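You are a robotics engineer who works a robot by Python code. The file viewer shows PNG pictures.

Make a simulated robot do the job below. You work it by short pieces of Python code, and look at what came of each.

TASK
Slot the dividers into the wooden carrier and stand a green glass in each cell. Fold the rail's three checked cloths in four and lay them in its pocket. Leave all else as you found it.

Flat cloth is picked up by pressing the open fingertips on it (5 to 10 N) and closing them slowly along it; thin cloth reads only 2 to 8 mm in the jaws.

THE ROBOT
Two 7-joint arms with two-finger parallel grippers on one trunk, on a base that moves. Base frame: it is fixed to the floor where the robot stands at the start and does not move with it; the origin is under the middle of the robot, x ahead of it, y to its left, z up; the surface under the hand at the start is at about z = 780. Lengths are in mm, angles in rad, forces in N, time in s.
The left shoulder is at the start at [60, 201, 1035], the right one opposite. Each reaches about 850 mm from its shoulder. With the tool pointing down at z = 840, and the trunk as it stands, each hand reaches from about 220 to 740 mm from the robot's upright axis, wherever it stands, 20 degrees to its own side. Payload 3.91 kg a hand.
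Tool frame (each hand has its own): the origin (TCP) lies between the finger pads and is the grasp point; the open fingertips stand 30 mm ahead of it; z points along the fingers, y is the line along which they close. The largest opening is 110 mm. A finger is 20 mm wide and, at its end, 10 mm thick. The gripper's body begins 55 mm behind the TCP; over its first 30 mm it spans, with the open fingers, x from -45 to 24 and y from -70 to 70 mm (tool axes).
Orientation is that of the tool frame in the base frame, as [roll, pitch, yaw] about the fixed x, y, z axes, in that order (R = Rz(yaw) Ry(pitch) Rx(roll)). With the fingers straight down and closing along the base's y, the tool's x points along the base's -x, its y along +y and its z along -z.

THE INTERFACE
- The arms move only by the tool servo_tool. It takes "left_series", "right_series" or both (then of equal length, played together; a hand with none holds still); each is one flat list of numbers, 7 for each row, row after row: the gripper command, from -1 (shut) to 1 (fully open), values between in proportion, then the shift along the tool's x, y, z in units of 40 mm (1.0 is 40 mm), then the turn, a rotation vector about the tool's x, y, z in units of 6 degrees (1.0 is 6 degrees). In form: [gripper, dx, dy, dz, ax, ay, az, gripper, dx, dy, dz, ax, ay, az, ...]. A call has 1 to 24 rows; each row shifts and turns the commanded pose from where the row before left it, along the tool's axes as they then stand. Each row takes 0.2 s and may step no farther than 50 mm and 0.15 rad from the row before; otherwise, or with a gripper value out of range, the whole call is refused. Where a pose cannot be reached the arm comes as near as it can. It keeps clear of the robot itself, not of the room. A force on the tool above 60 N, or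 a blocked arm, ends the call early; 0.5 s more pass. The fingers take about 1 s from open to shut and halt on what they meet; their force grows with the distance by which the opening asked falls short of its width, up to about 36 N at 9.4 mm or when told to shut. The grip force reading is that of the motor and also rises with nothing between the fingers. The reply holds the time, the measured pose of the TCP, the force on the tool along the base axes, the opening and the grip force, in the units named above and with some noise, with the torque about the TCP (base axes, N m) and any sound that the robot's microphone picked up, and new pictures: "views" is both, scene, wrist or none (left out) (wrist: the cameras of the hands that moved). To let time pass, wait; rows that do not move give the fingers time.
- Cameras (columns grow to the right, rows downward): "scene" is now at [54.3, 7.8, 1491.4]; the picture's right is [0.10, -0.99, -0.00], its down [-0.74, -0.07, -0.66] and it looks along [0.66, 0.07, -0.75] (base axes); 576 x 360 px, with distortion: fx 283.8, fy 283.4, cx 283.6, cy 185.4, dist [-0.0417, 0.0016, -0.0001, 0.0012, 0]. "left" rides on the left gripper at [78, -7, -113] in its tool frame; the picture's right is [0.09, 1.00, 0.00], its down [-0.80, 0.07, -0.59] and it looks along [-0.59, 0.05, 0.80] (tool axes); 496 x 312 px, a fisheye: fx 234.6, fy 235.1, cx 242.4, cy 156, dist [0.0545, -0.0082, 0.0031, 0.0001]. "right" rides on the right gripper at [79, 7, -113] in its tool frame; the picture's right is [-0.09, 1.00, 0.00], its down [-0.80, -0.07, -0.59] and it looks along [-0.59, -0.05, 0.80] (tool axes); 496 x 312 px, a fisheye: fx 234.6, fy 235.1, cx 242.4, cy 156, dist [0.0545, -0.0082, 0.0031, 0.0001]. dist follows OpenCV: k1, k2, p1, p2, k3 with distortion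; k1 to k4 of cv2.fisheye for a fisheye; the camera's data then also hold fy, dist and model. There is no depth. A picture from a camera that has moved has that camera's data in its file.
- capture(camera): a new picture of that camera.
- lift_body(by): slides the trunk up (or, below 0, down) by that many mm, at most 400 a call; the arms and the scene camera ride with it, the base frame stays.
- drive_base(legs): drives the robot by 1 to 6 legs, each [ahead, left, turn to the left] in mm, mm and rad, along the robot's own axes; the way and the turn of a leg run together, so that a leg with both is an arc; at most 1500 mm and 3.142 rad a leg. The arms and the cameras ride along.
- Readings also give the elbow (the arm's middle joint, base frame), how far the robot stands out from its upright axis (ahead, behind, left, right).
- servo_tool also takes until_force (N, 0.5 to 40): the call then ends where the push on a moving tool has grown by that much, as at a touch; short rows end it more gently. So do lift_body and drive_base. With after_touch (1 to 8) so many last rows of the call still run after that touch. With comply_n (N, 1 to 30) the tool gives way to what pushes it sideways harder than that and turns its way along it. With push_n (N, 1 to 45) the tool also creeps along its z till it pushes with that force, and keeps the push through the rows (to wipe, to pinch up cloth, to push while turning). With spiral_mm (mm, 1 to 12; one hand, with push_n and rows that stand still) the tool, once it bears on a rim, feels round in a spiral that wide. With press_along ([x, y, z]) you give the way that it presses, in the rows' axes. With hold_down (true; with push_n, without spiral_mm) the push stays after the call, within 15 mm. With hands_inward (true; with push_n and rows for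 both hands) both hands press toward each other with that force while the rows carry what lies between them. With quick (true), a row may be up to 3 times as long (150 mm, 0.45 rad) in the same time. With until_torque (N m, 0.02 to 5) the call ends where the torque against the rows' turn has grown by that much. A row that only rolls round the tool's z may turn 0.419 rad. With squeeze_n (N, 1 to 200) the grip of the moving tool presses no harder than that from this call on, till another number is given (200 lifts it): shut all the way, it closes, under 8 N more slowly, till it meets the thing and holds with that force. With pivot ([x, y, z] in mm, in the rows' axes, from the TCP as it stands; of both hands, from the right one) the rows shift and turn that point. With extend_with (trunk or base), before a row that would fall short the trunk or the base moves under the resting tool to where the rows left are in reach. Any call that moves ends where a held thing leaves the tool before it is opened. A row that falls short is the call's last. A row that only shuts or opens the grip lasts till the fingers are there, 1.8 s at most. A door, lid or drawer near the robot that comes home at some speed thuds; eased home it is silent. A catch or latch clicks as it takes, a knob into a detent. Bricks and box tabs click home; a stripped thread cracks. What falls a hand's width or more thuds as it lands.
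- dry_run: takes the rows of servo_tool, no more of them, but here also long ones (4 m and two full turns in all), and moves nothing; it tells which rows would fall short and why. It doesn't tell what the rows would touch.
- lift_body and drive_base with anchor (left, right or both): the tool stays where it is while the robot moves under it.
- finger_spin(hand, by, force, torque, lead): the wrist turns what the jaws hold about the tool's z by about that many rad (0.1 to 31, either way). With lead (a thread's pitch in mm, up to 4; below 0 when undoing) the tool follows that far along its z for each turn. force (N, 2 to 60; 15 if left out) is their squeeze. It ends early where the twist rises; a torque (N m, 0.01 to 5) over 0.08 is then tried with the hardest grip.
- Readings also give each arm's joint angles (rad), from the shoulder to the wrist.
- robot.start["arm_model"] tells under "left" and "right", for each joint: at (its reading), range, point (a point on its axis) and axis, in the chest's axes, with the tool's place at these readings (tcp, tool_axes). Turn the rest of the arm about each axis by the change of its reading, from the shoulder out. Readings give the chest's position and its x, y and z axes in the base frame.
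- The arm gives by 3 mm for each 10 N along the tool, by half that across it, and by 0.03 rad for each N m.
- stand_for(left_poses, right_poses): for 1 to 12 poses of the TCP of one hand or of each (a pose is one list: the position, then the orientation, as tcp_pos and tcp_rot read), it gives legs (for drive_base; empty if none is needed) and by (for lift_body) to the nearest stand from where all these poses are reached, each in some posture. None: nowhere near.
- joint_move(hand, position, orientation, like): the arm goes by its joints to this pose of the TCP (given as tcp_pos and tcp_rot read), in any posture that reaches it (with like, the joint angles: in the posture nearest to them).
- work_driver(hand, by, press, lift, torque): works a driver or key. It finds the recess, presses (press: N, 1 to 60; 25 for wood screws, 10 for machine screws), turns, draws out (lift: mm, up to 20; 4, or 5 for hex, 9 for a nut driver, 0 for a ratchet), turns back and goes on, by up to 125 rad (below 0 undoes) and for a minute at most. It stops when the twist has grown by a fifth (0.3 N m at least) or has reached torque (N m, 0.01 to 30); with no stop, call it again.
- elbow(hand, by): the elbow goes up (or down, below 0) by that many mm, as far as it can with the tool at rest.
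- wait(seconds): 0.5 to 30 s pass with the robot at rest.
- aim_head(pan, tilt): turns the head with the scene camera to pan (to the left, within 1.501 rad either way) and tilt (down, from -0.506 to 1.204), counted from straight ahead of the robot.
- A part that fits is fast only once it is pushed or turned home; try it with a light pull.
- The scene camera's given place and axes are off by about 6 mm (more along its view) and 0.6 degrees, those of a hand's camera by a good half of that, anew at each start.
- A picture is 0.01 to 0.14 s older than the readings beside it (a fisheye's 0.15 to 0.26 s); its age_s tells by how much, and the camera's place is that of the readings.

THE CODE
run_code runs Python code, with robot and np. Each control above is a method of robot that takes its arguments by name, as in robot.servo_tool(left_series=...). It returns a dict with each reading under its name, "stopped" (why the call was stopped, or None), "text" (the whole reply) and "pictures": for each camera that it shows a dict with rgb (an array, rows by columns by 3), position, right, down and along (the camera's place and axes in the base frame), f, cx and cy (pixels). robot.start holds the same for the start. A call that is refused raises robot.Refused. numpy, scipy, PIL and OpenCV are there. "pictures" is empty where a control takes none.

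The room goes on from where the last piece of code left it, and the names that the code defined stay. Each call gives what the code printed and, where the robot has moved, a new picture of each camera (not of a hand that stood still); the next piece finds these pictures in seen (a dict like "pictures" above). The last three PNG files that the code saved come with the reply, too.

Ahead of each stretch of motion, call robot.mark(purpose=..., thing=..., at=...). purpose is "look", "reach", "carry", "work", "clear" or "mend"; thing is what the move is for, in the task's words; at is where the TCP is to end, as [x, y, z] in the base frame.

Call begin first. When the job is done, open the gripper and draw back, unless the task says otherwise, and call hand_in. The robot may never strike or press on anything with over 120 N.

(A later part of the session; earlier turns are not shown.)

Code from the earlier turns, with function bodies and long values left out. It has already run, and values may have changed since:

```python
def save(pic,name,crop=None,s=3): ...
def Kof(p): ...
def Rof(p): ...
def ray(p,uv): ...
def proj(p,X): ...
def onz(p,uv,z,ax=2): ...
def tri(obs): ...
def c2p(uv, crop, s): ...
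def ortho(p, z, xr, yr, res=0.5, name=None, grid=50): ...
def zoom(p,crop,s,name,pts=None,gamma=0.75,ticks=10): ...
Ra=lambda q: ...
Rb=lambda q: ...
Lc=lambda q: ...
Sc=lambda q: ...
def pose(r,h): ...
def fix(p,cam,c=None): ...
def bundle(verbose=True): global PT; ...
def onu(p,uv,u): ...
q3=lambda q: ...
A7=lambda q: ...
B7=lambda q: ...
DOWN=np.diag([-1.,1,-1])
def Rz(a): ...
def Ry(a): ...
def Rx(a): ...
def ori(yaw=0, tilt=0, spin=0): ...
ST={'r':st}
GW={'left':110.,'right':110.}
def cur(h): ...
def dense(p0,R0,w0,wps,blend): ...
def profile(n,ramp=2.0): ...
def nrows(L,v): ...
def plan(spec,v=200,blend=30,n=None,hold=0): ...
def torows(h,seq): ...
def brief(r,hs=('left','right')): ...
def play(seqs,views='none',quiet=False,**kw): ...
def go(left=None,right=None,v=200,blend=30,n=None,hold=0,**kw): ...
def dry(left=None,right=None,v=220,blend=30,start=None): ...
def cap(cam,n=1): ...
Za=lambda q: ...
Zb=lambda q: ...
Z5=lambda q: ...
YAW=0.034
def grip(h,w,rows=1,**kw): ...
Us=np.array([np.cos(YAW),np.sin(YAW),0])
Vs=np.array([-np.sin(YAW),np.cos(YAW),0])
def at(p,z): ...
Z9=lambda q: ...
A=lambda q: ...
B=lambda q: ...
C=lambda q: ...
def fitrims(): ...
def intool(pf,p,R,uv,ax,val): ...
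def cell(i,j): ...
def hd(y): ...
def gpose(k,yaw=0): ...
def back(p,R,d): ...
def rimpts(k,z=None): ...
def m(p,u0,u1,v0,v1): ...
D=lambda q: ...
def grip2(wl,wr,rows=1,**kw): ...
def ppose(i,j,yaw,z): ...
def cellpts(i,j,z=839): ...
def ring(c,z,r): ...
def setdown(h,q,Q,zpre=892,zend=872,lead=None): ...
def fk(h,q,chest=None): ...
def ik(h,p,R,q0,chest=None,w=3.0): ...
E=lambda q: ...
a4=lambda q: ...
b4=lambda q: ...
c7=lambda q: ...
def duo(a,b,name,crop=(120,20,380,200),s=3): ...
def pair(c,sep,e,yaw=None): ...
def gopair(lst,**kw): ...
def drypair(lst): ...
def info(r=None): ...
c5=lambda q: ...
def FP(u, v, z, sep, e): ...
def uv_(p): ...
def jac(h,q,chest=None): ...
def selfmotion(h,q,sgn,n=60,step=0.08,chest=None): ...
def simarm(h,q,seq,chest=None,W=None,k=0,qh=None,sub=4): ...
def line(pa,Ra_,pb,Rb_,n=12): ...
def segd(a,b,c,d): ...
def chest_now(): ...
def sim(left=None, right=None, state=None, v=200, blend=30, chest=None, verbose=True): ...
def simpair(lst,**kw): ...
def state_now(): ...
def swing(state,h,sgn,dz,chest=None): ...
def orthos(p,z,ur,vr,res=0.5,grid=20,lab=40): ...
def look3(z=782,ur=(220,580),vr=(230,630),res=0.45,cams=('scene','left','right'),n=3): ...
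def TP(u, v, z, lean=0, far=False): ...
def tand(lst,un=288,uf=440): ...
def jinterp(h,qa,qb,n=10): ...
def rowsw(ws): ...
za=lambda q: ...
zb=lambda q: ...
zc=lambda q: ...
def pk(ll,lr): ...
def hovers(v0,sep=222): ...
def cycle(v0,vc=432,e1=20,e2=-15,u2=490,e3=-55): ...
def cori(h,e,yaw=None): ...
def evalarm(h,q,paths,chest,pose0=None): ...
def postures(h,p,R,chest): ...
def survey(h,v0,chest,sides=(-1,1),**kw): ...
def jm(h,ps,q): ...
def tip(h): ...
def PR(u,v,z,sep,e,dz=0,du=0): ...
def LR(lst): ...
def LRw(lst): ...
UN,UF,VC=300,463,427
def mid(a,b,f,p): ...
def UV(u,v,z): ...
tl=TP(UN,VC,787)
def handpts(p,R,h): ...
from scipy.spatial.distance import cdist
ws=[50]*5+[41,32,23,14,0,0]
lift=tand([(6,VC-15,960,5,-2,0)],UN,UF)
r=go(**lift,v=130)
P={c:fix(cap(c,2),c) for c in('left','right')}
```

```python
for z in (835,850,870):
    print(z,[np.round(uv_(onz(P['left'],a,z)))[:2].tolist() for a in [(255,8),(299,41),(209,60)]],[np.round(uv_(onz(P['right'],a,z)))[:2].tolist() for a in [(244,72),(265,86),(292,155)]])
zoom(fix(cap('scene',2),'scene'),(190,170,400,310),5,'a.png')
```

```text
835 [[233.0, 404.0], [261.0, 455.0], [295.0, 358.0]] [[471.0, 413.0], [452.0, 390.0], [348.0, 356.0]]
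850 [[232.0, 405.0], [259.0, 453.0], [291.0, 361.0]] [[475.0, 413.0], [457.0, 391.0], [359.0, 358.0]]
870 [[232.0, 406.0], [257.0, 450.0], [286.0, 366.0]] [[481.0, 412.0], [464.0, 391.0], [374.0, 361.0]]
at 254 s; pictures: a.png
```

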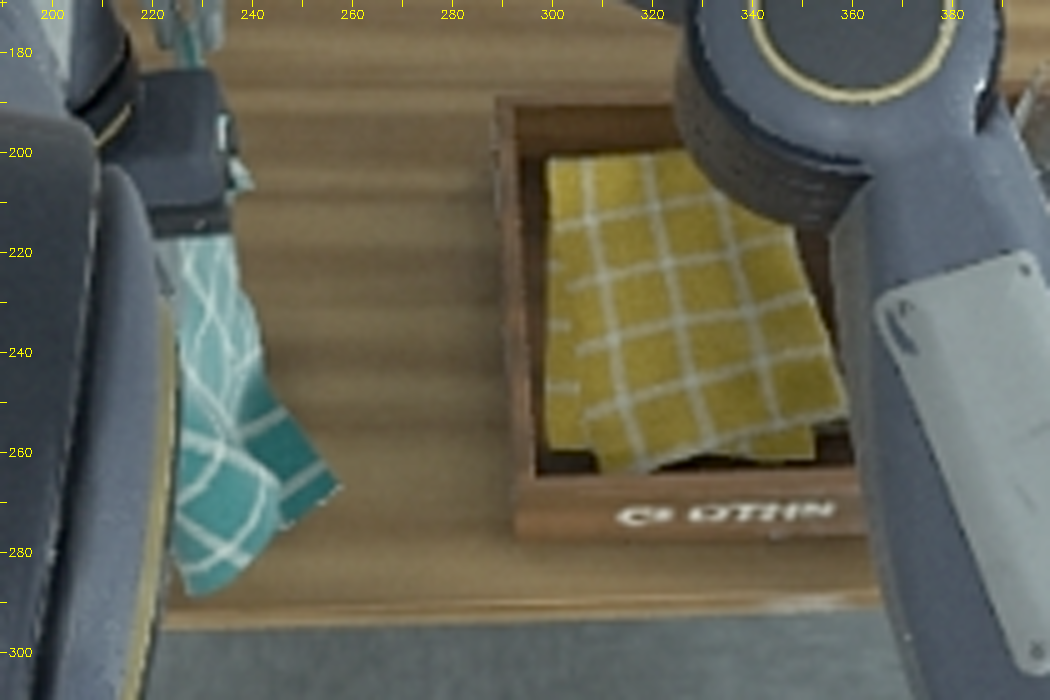

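```python
P={c:fix(cap(c,4),c) for c in('scene','left','right')}
X,e=tri([(P['left'],(209,60)),(P['right'],(292,155)),(P['scene'],(257.5,267))]); print(np.round(uv_(X)),e)
X,e=tri([(P['left'],(255,8)),(P['scene'],(228,288.5))]); print(np.round(uv_(X)),e)
zoom(P['left'],(185,0,335,190),6,'a.png',gamma=0.6); zoom(P['right'],(190,55,320,200),7,'b.png',gamma=0.5)
r=robot.wait(seconds=0.5) if False else None
```

```text
[308. 346. 781.] [0.24, 0.42, 0.39]
[232. 406. 837.] [1.6, 0.75]
at 254 s; pictures: a.png, b.png
```

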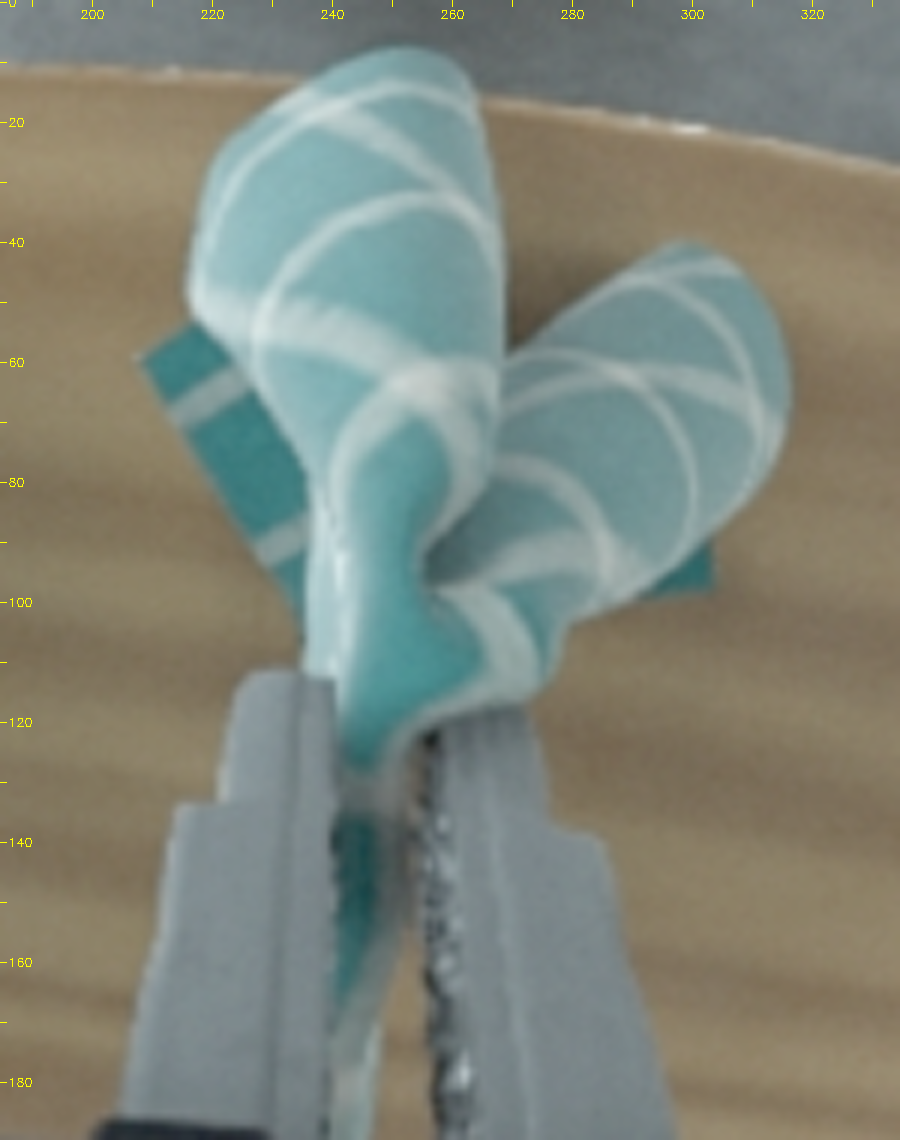

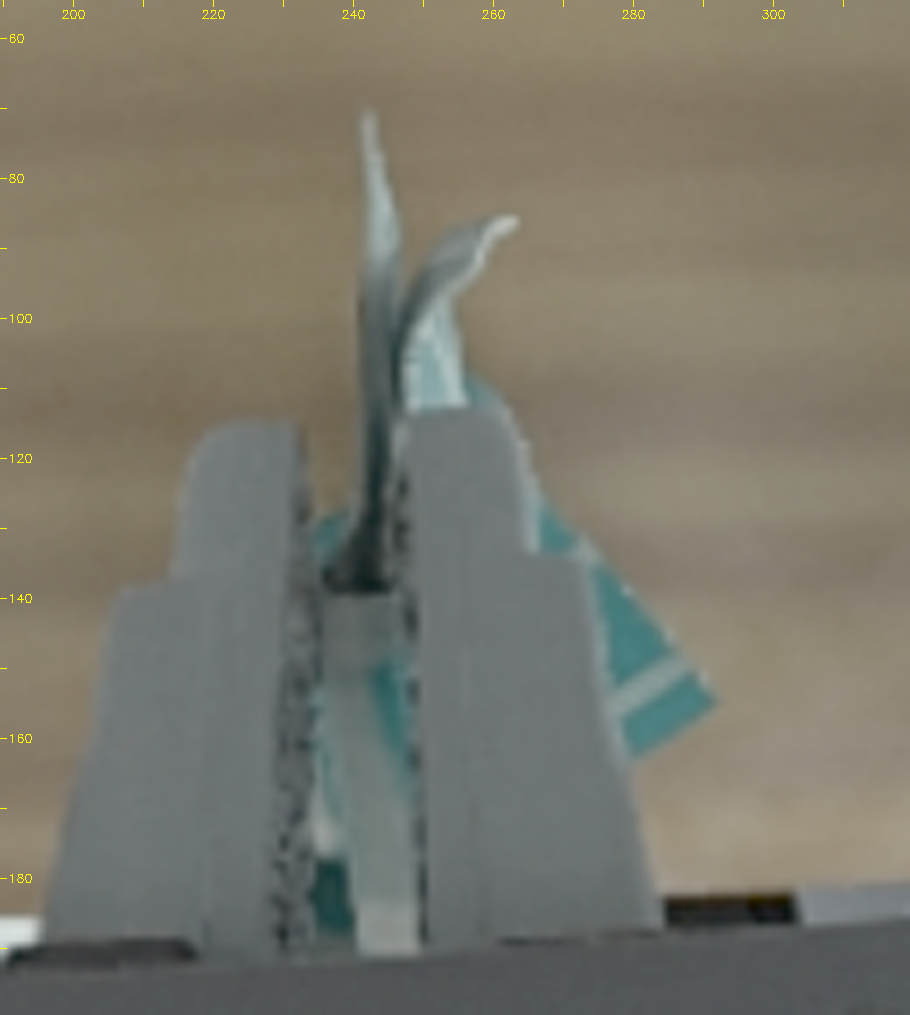

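```python
def line3(o1,o2):
    ns=[np.cross(ray(p,a),ray(p,b)) for p,a,b in (o1,o2)]; d=np.cross(*ns); return d/np.linalg.norm(d)
A_,_=tri([(P['left'],(207.5,59.5)),(P['right'],(292,155)),(P['scene'],(257.5,267))])
for o in [((P['right'],(292,155),(260,112)),(P['scene'],(257.5,267),(242,244))),((P['left'],(207.5,59.5),(235,101)),(P['scene'],(257.5,267),(242,244)))]:
    d=line3(*o); d*=np.sign(d@Us); print(np.round([d@Us,d@Vs,d[2]],2),np.round(uv_(A_+139*d)))
print(np.round(uv_(onz(P['left'],(303.5,97.5),781))))
for q in [(414,410,836),(400,410,800),(400,425,820)]: print(q,proj(P['right'],UV(*q)).round())
zoom(P['scene'],(205,190,275,300),9,'a.png',gamma=0.7)
```

```text
[ 0.8  0.5 -0.1] [426. 419. 772.]
[ 0.8  0.4 -0.4] [421. 407. 729.]
[346. 485. 781.]
(414, 410, 836) [251. 116.]
(400, 410, 800) [251. 113.]
(400, 425, 820) [240. 120.]
at 254 s; pictures: a.png
```

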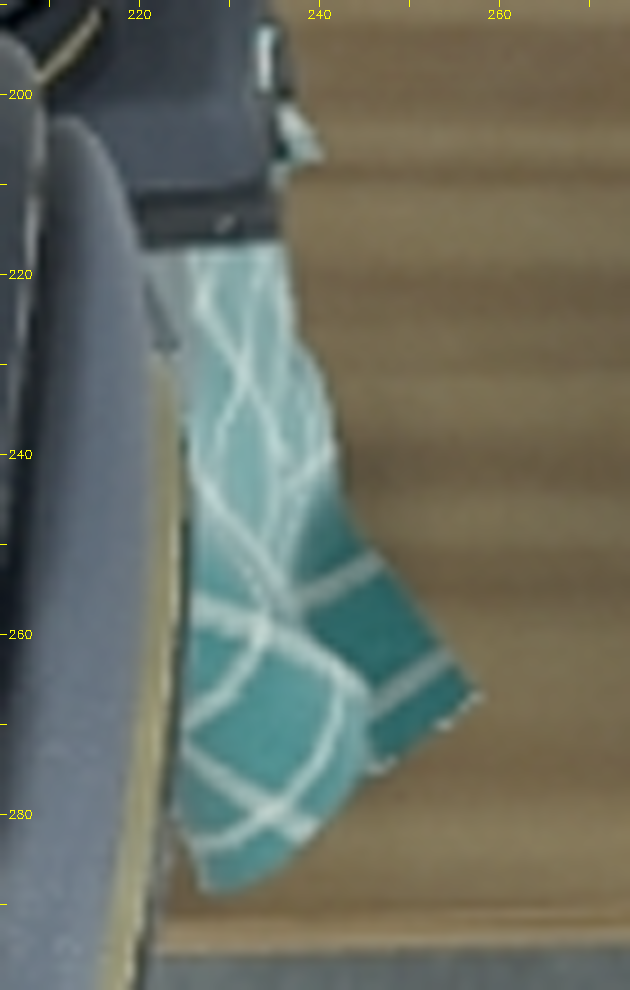

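```python
def TQ(u,v,z,lean=0,far=False,tilt=0): # tilt>0: body leans forward (+u)
    R=Rz(YAW)@Ry(np.radians(tilt))@Rx(-np.radians(lean))@Rz(np.pi if far else 0)@DOWN; return (UV(u,v,z)-30*R[:,2],R)
def tq(lst,L=163):
    o=dict(left=[],right=[])
    for u,v,z,t,ll,lr,dv in lst:
        o['left'].append(TQ(u,v,z,ll,False,t)+(0,)); o['right'].append(TQ(u+L*np.cos(np.radians(t)),v+dv,z-L*np.sin(np.radians(t)),lr,True,t)+(0,))
    return o
m1=tq([(244,412,945,4,3,-1,3)]); m2=tq([(228,412,872,18,0,0,3)])
s=sim(**m1); s2=sim(**m2,state=s); dry(**m1)
robot.mark(purpose='mend',thing='teal checked cloth',at=[float(x) for x in m1['left'][0][0]])
r=go(**m1,v=70); info()
P={c:fix(cap(c,3),c) for c in('scene','left','right')}
zoom(P['left'],(150,0,370,190),5,'a.png',gamma=0.6); zoom(P['right'],(160,20,340,200),5,'b.png',gamma=0.5); zoom(P['scene'],(170,190,300,330),6,'c.png',gamma=0.7)
```

```text
l q [-1.46, 0.71, -1.51, 2.13, 0.47, 1.08, -0.26] minmargin 0.53 j4 E [-8.0, 362.0, 1350.0] Ey[362,365] Ezmin 1348 Exmax 16 W [244.0, 433.0, 1180.0] dqmax 0.08 err 2
  r q [-0.31, 1.33, 1.08, 0.96, 1.99, -1.66, 1.12] minmargin 0.31 j6 E [279.0, 142.0, 1145.0] Ey[142,159] Ezmin 1144 Exmax 279 W [407.0, 426.0, 1169.0] dqmax 0.15 err 2
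  arms apart 146, rows 3
  l q [-1.13, 0.9, -1.21, 2.08, 0.55, 1.1, -0.32] minmargin 0.53 j4 E [81.0, 327.0, 1313.0] Ey[327,358] Ezmin 1313 Exmax 81 W [285.0, 422.0, 1097.0] dqmax 0.10 err 2
  r q [-0.26, 1.55, 1.04, 0.86, 2.04, -1.65, 1.05] minmargin 0.35 j6 E [293.0, 156.0, 1069.0] Ey[142,156] Ezmin 1069 Exmax 293 W [439.0, 431.0, 1046.0] dqmax 0.07 err 2
  arms apart 139, rows 5
every row is in reach
left pos [231.6 422.1 974.2] rot [-3.084, -0.068, -3.107] F [1.3, 0.0, -0.1] T [0.0, 0.02, 0.0] w 9.5 gf 33.6
right pos [394.6 428.  963.1] rot [-3.121, 0.072, 0.033] F [-0.7, -0.1, 0.1] T [0.02, 0.06, -0.02] w 8.7 gf 28.8
t 255.6 stopped None ["left joints allow a turn about the tool's z of: [3.491, -3.316]", "right joints allow a turn about the tool's z of: [1.92, -4.014]", 'stops so far: 1']
J [-1.456, 0.712, -1.517, 2.135, 0.48, 1.07, -0.267] [-0.304, 1.328, 1.073, 0.958, 1.995, -1.658, 1.119] E [-8.0, 362.0, 1350.0] [279.0, 140.0, 1145.0] base [-93.4, 279.1, -0.004] out [600.0, 290.0, 290.0, 290.0] chest [-91.6, 279.2, 1034.4]
at 256 s; pictures: scene, right, left, a.png, b.png, c.png
```

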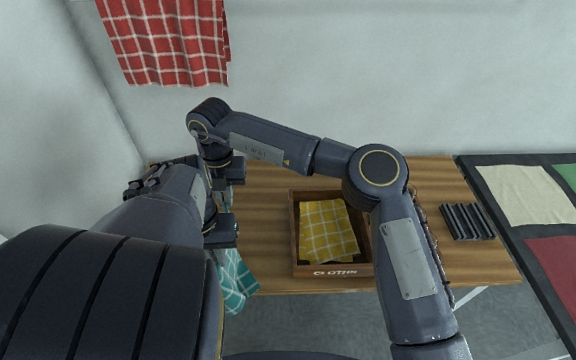

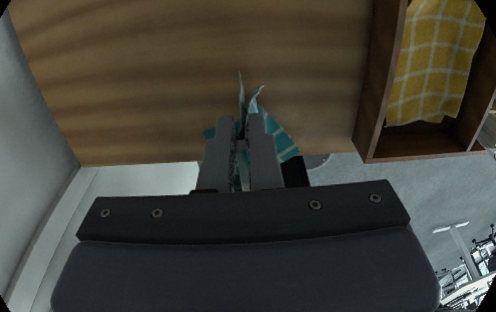

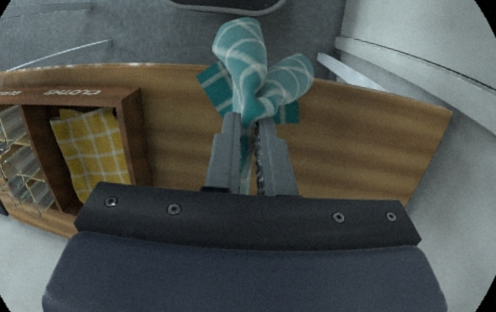

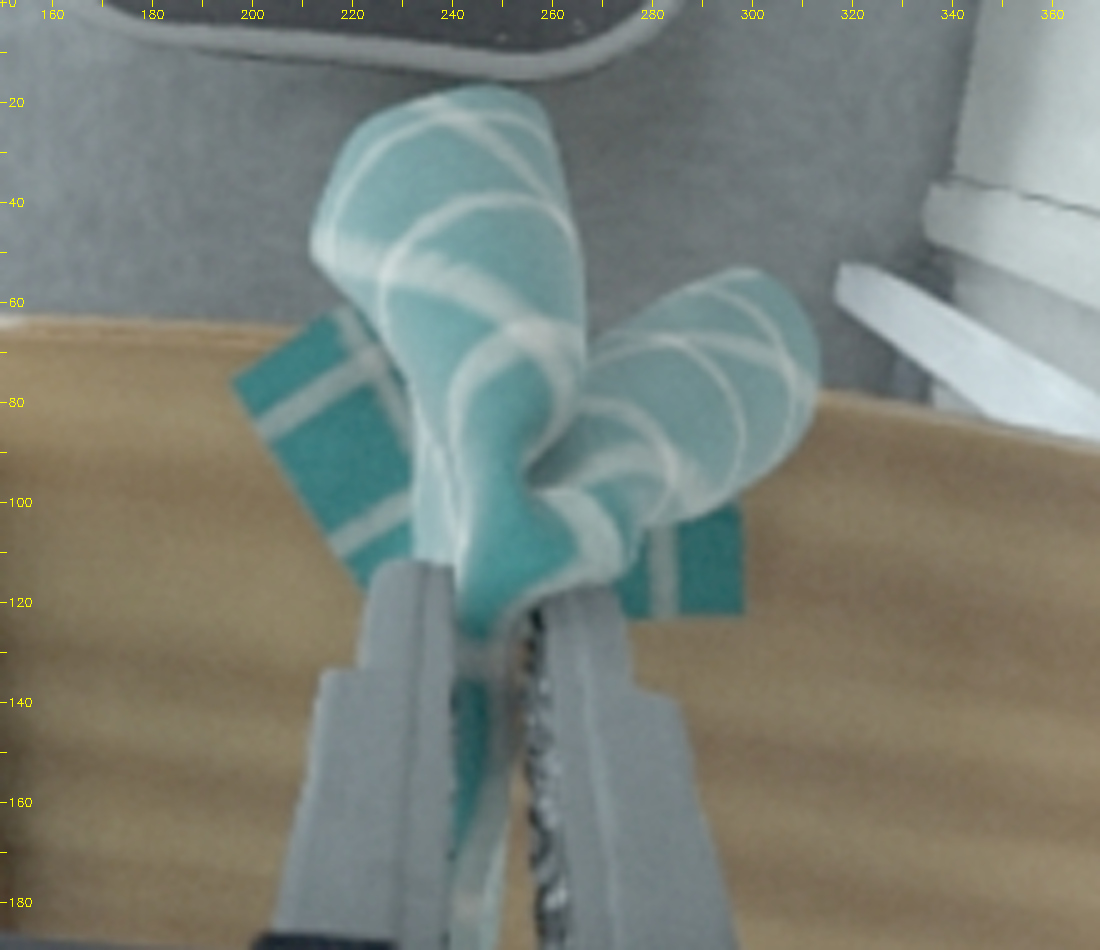

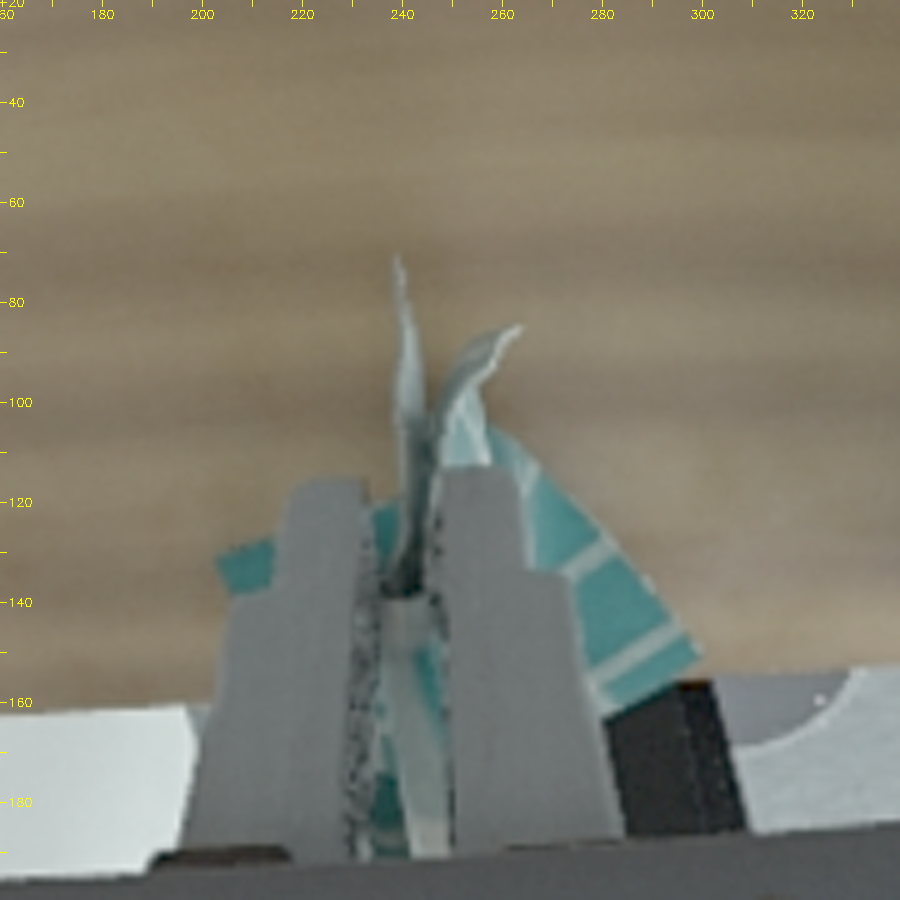

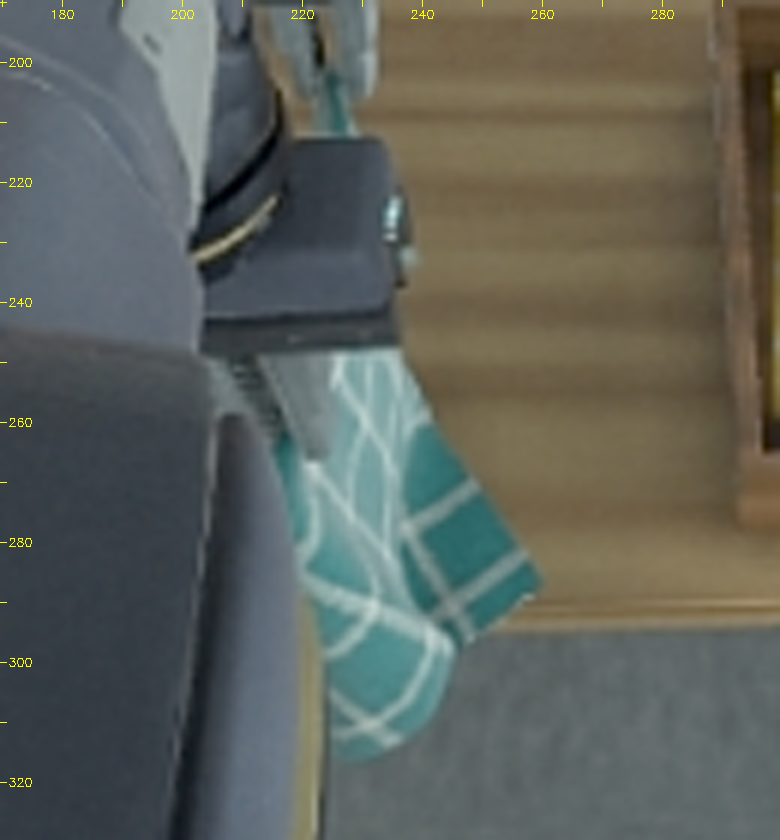

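```python
print(np.round(uv_(onz(P['left'],(195.5,76),781))),np.round(uv_(onz(P['left'],(298.5,122.5),781))),np.round(uv_(onz(P['right'],(203,131.5),781))),np.round(uv_(onz(P['right'],(300,150.5),781))))
for a,b in [((281,128),(249,269.5)),((266,113),(240.5,258))]:
    X,e=tri([(P['right'],a),(P['scene'],b)]); print(np.round(uv_(X)),e)
X,e=tri([(P['left'],(247,17)),(P['scene'],(229,316))]); print('loop',np.round(uv_(X)),e)
for z in (820,835,850): print(z,np.round(uv_(onz(P['right'],(239,70),z))),np.round(uv_(onz(P['right'],(264,85),z))),np.round(uv_(onz(P['right'],(258,105),z))))
```

```text
[254. 336. 781.] [306. 486. 781.] [304. 486. 781.] [255. 338. 781.]
[301. 368. 782.] [0.88, 0.5]
[332. 391. 789.] [0.24, 0.13]
loop [173. 401. 827.] [0.7, 0.35]
820 [407. 420. 820.] [387. 393. 820.] [362. 402. 820.]
835 [413. 419. 835.] [394. 394. 835.] [370. 402. 835.]
850 [418. 418. 850.] [400. 395. 850.] [378. 402. 850.]
at 256 s; pictures: none, as the robot has not moved
```

```python
def tk(u,v,z,th,t,ll=3,lr=0,dv=0,L=163,w=(0,0),dn=0):
    a=np.radians(th)
    return dict(left=[TQ(u,v,z,ll,False,t)+(w[0],)],right=[TQ(u+L*np.cos(a)-dn*np.sin(a),v+dv,z-L*np.sin(a)-dn*np.cos(a),lr,True,t)+(w[1],)])
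k1=tk(275,412,995,30,16,dv=-2,L=162); k2=tk(280,412,995,48,24,dv=-3,L=160)
s=sim(**k1); s2=sim(**k2,state=s); dry(**k1)
for k in (k1,k2): print(int(cdist(handpts(*k['left'][0][:2],'left'),handpts(*k['right'][0][:2],'right')).min()))
robot.mark(purpose='mend',thing='teal checked cloth',at=[float(x) for x in k1['right'][0][0]])
r=go(**k1,v=70); info()
P={c:fix(cap(c,3),c) for c in('scene','left','right')}
zoom(P['left'],(150,0,370,190),5,'a.png',gamma=0.6); zoom(P['right'],(160,20,340,200),5,'b.png',gamma=0.5); zoom(P['scene'],(170,170,300,310),6,'c.png',gamma=0.7)
```

```text
l q [-1.23, 0.76, -1.41, 1.8, 0.42, 1.46, -0.22] minmargin 0.55 j6 E [45.0, 359.0, 1340.0] Ey[359,360] Ezmin 1340 Exmax 44 W [323.0, 436.0, 1221.0] dqmax 0.20 err 2
  r q [-0.37, 1.46, 1.07, 0.64, 2.06, -1.83, 0.94] minmargin 0.18 j6 E [280.0, 176.0, 1112.0] Ey[150,176] Ezmin 1112 Exmax 280 W [464.0, 426.0, 1140.0] dqmax 0.16 err 2
  arms apart 134, rows 3
  l q [-1.09, 0.82, -1.33, 1.69, 0.42, 1.61, -0.23] minmargin 0.40 j6 E [81.0, 355.0, 1327.0] Ey[354,356] Ezmin 1326 Exmax 81 W [359.0, 437.0, 1210.0] dqmax 0.05 err 2
  r q [-0.32, 1.53, 1.09, 0.68, 2.12, -1.84, 0.97] minmargin 0.17 j6 E [287.0, 170.0, 1084.0] Ey[170,172] Ezmin 1084 Exmax 287 W [467.0, 425.0, 1091.0] dqmax 0.03 err 2
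  arms apart 127, rows 2
every row is in reach
67
56
left pos [ 268.7  422.  1023.7] rot [-3.093, -0.274, -3.108] F [1.0, -0.2, -0.8] T [0.03, 0.0, -0.01] w 9.5 gf 33.5
right pos [409.2 424.3 942.9] rot [3.136, 0.274, 0.03] F [-0.5, -0.4, 0.7] T [0.05, 0.04, -0.02] w 8.7 gf 29.5
t 258.2 stopped None ["left joints allow a turn about the tool's z of: [3.316, -1.745]", "right joints allow a turn about the tool's z of: [2.094, -3.84]", 'stops so far: 1']
J [-1.236, 0.747, -1.405, 1.806, 0.41, 1.452, -0.211] [-0.368, 1.452, 1.068, 0.644, 2.063, -1.829, 0.948] E [42.0, 361.0, 1342.0] [279.0, 176.0, 1114.0] base [-93.4, 279.1, -0.004] out [640.0, 290.0, 290.0, 290.0] chest [-91.3, 279.2, 1034.4]
at 259 s; pictures: scene, right, left, a.png, b.png, c.png
```

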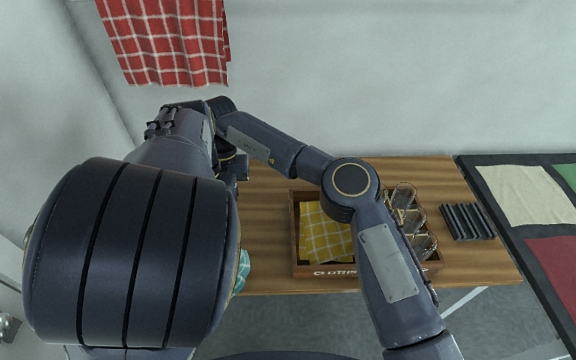

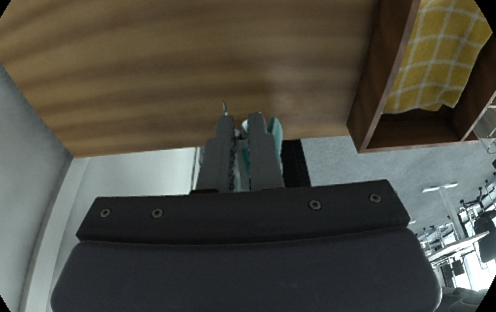

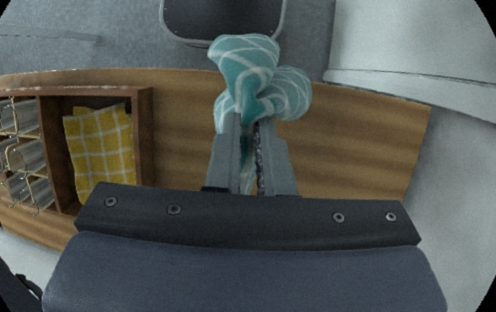

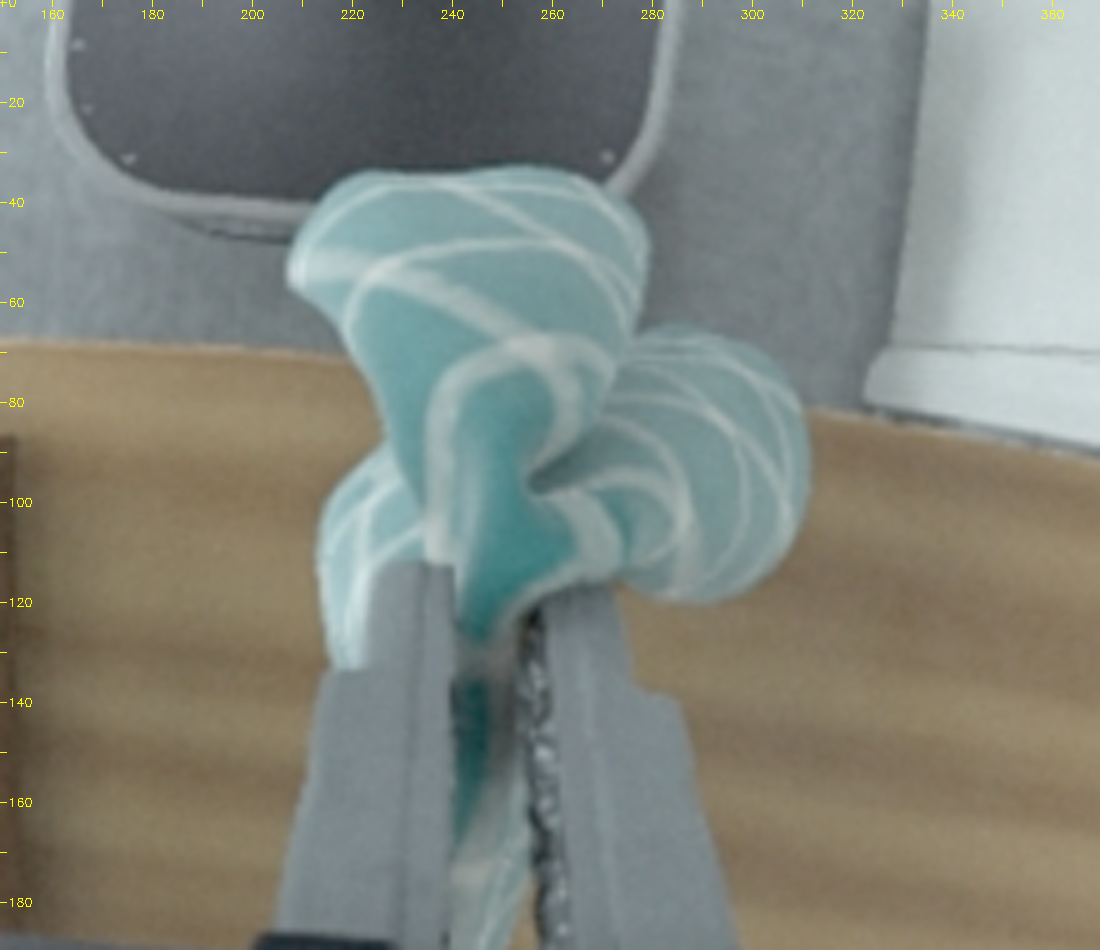

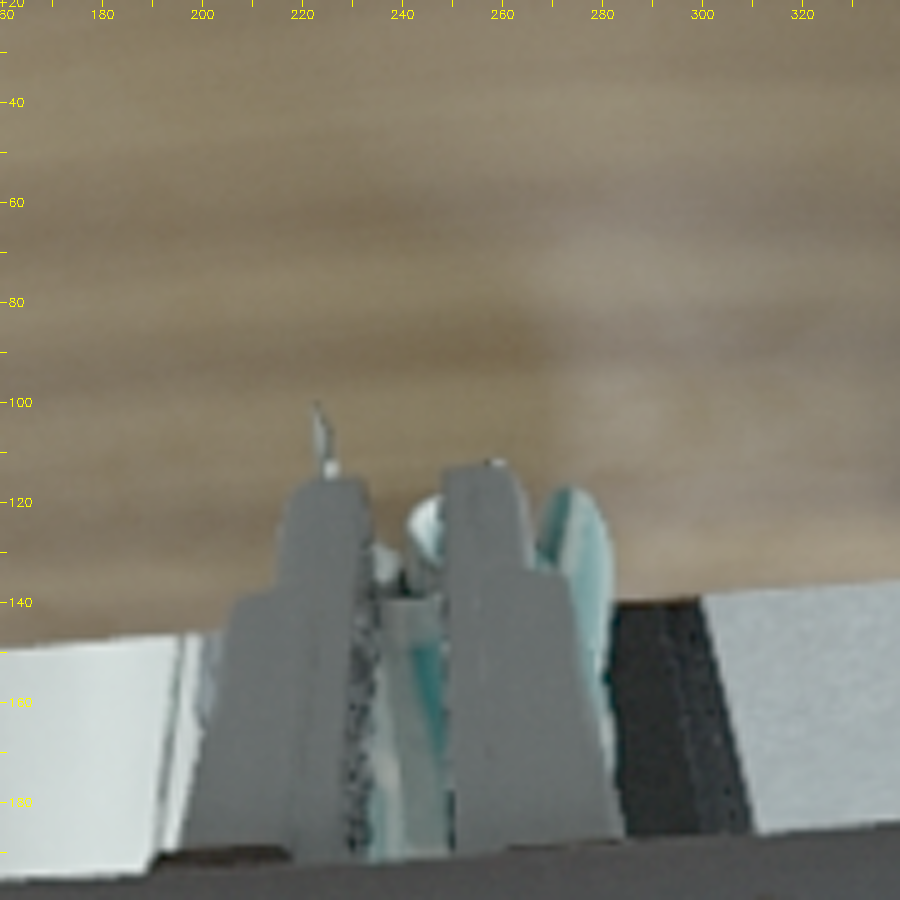

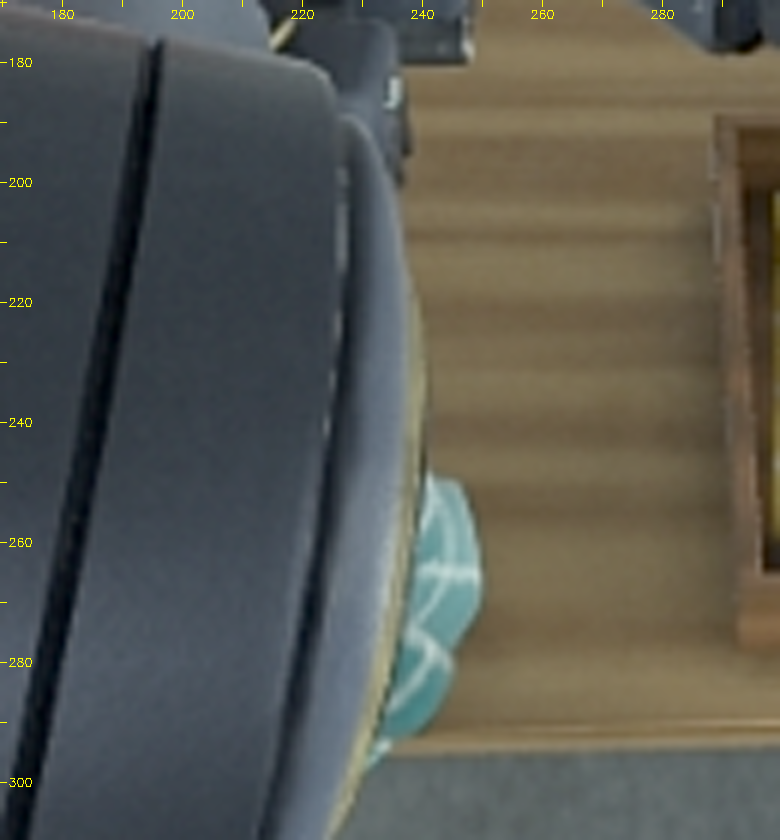

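```python
def onsph(p,uv,C,R):
    d=ray(p,uv); o=p['position']-C; b=o@d; D=b*b-(o@o-R*R)
    return None if D<0 else [p['position']+d*(-b+s*np.sqrt(D)) for s in(-1,1)]
pl,Rl=pose(ST['r'],'left'); G=pl+20*Rl[:,2]; print('G',np.round(uv_(G)),'cam',np.round(uv_(P['right']['position'])))
for R_ in (170,180,200,230):
    o=onsph(P['right'],(245,120),G,R_); print(R_,[ (np.round(uv_(x)).tolist(), round(float(np.degrees(np.arctan2(G[2]-x[2],(x-G)@Us))))) for x in o] if o else None)
zoom(P['right'],(205,90,295,190),10,'a.png',gamma=0.6)
```

```text
G [ 277.  412. 1004.] cam [ 530.  402. 1030.]
170 [([422.0, 407.0, 916.0], 32), ([375.0, 409.0, 865.0], 55)]
180 [([446.0, 406.0, 940.0], 21), ([352.0, 410.0, 841.0], 66)]
200 [([475.0, 404.0, 971.0], 10), ([323.0, 411.0, 810.0], 77)]
230 [([507.0, 403.0, 1006.0], 0), ([290.0, 413.0, 775.0], 87)]
at 259 s; pictures: a.png
```

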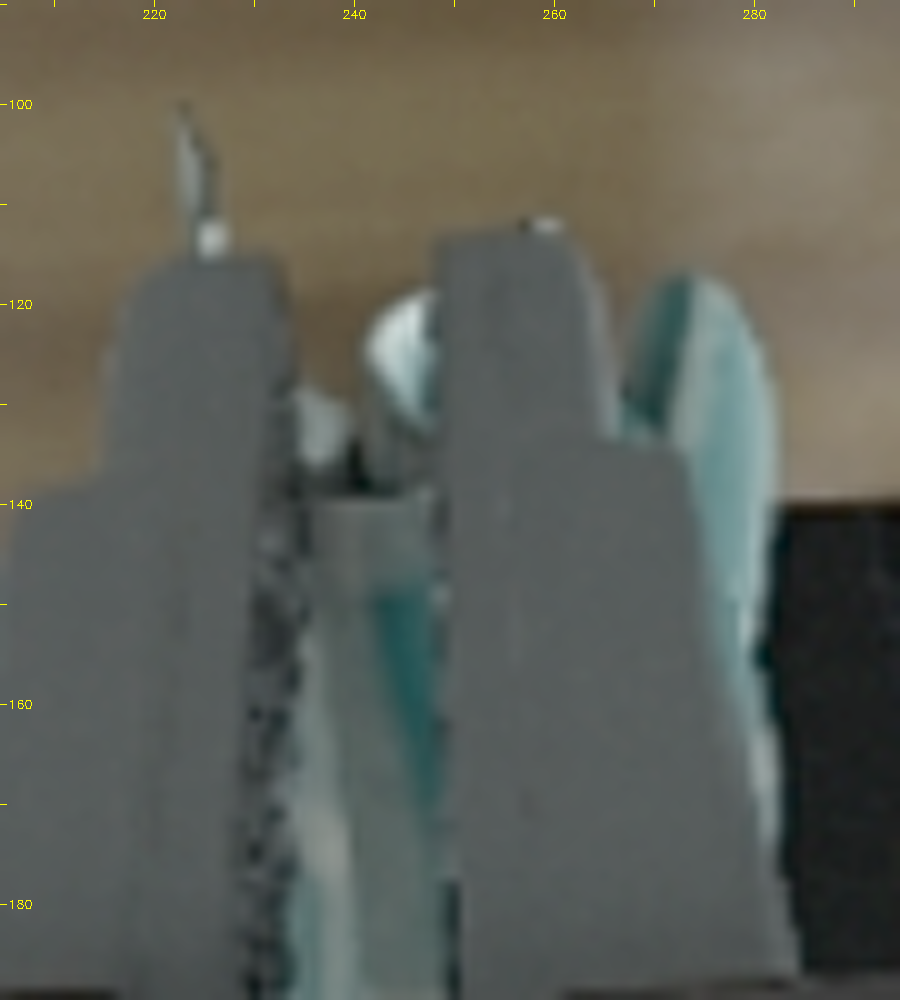

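```python
ps=fix(seen['scene'],'scene') if 'scene' in seen else P['scene']
print('left foot',onz(ps,(192,346),0).round(),'right foot',onz(ps,(407,337),0).round())
print('base front edge seen by left cam',[onz(P['left'],a,z).round().tolist() for a in [(200,43),(280,10)] for z in (250,)])
ch=chest_now(); print(ch)
ch2=(ch[0]+np.array([85,0,0]),)+tuple(ch[1:])
st0={h:(np.array(ST['r'][h+'_joint angles']),pose(ST['r'],h)[0]+np.array([85,0,0]),pose(ST['r'],h)[1]) for h in('left','right')}
for k in [tk(345,412,945,3,8),tk(305,412,880,3,8),tk(280,412,815,3,8)]:
    st0=sim(**k,state=st0,chest=ch2)
```

```text
left foot [262. 723.   0.] right foot [ 300. -300.    0.]
base front edge seen by left cam [[143.0, 217.0, 250.0], [-17.0, 494.0, 250.0]]
(array([ -91.3,  279.2, 1034.4]), array([[ 1.,  0.,  0.],
       [-0.,  1.,  0.],
       [-0., -0.,  1.]]))
  l q [-1.32, 0.74, -1.43, 2.03, 0.47, 1.15, -0.26] minmargin 0.62 j4 E [109.0, 360.0, 1345.0] Ey[360,360] Ezmin 1344 Exmax 115 W [361.0, 437.0, 1178.0] dqmax 0.11 err 2
  r q [-0.37, 1.38, 1.06, 0.75, 2.02, -1.76, 1.0] minmargin 0.22 j6 E [361.0, 167.0, 1136.0] Ey[166,169] Ezmin 1127 Exmax 362 W [525.0, 430.0, 1170.0] dqmax 0.04 err 2
  arms apart 137, rows 2
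  l q [-1.27, 0.77, -1.31, 2.24, 0.58, 0.91, -0.35] minmargin 0.41 j4 E [123.0, 354.0, 1340.0] Ey[353,358] Ezmin 1339 Exmax 123 W [321.0, 436.0, 1113.0] dqmax 0.12 err 2
  r q [-0.26, 1.41, 1.04, 1.05, 2.0, -1.59, 1.17] minmargin 0.30 j6 E [374.0, 137.0, 1115.0] Ey[137,154] Ezmin 1115 Exmax 374 W [485.0, 429.0, 1105.0] dqmax 0.15 err 2
  arms apart 148, rows 3
  l q [-1.07, 0.84, -1.06, 2.36, 0.78, 0.64, -0.52] minmargin 0.29 j4 E [173.0, 351.0, 1323.0] Ey[350,351] Ezmin 1322 Exmax 173 W [296.0, 435.0, 1048.0] dqmax 0.13 err 2
  r q [-0.2, 1.48, 0.99, 1.19, 1.94, -1.46, 1.26] minmargin 0.46 j6 E [381.0, 130.0, 1088.0] Ey[129,133] Ezmin 1087 Exmax 381 W [460.0, 428.0, 1040.0] dqmax 0.07 err 2
  arms apart 157, rows 3
at 259 s; pictures: none, as the robot has not moved
```

```python
k=tk(343,412,945,3,8)
robot.mark(purpose='mend',thing='teal checked cloth',at=[float(x) for x in k['left'][0][0]])
r=robot.drive_base(legs=[[80,0,0]]); ST['r']=r; brief(r); info()
if r['stopped'] is None:
    sim(**k); r=go(**k,v=60); info()
P={c:fix(cap(c,3),c) for c in('scene','left','right')}
zoom(P['left'],(150,0,370,190),5,'a.png',gamma=0.6); zoom(P['right'],(160,20,340,200),5,'b.png',gamma=0.5); zoom(P['scene'],(170,190,300,330),6,'c.png',gamma=0.7)
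```

```text
left pos [ 353.1  421.6 1023.7] rot [-3.093, -0.279, -3.108] F [1.0, -0.3, -0.6] T [0.03, 0.0, -0.01] w 9.5 gf 33.9
right pos [493.8 423.3 942.9] rot [3.136, 0.276, 0.028] F [-0.7, -0.1, 0.4] T [0.02, 0.04, -0.02] w 8.7 gf 28.9
t 260.1 stopped None ['stops so far: 1']
J [-1.23, 0.749, -1.403, 1.803, 0.408, 1.457, -0.213] [-0.368, 1.452, 1.068, 0.642, 2.063, -1.829, 0.946] E [127.0, 360.0, 1342.0] [363.0, 175.0, 1114.0] base [-8.5, 278.4, -0.009] out [640.0, 290.0, 290.0, 290.0] chest [-7.2, 278.8, 1034.4]
  l q [-1.32, 0.73, -1.43, 2.04, 0.46, 1.15, -0.27] minmargin 0.62 j4 E [108.0, 361.0, 1346.0] Ey[360,360] Ezmin 1344 Exmax 114 W [359.0, 438.0, 1178.0] dqmax 0.12 err 2
  r q [-0.37, 1.38, 1.06, 0.75, 2.02, -1.76, 1.0] minmargin 0.22 j6 E [360.0, 166.0, 1136.0] Ey[165,169] Ezmin 1127 Exmax 361 W [523.0, 430.0, 1170.0] dqmax 0.04 err 2
  arms apart 138, rows 2
left pos [332.9 425.2 974.5] rot [-3.088, -0.145, -3.108] F [1.0, -0.1, 0.1] T [0.01, 0.01, 0.0] w 9.5 gf 33.9
right pos [495.1 429.2 966.4] rot [-3.142, 0.14, 0.038] F [-0.7, 0.3, -0.4] T [-0.02, 0.02, -0.01] w 8.7 gf 29.2
t 262.1 stopped None ["left joints allow a turn about the tool's z of: [3.316, -3.316]", "right joints allow a turn about the tool's z of: [2.094, -4.014]", 'stops so far: 1']
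J [-1.312, 0.723, -1.415, 2.033, 0.454, 1.15, -0.257] [-0.37, 1.379, 1.059, 0.749, 2.018, -1.758, 0.998] E [108.0, 363.0, 1347.0] [359.0, 166.0, 1136.0] base [-8.6, 278.5, -0.009] out [620.0, 290.0, 290.0, 290.0] chest [-7.8, 278.7, 1034.4]
at 263 s; pictures: scene, right, left, a.png, b.png, c.png
```

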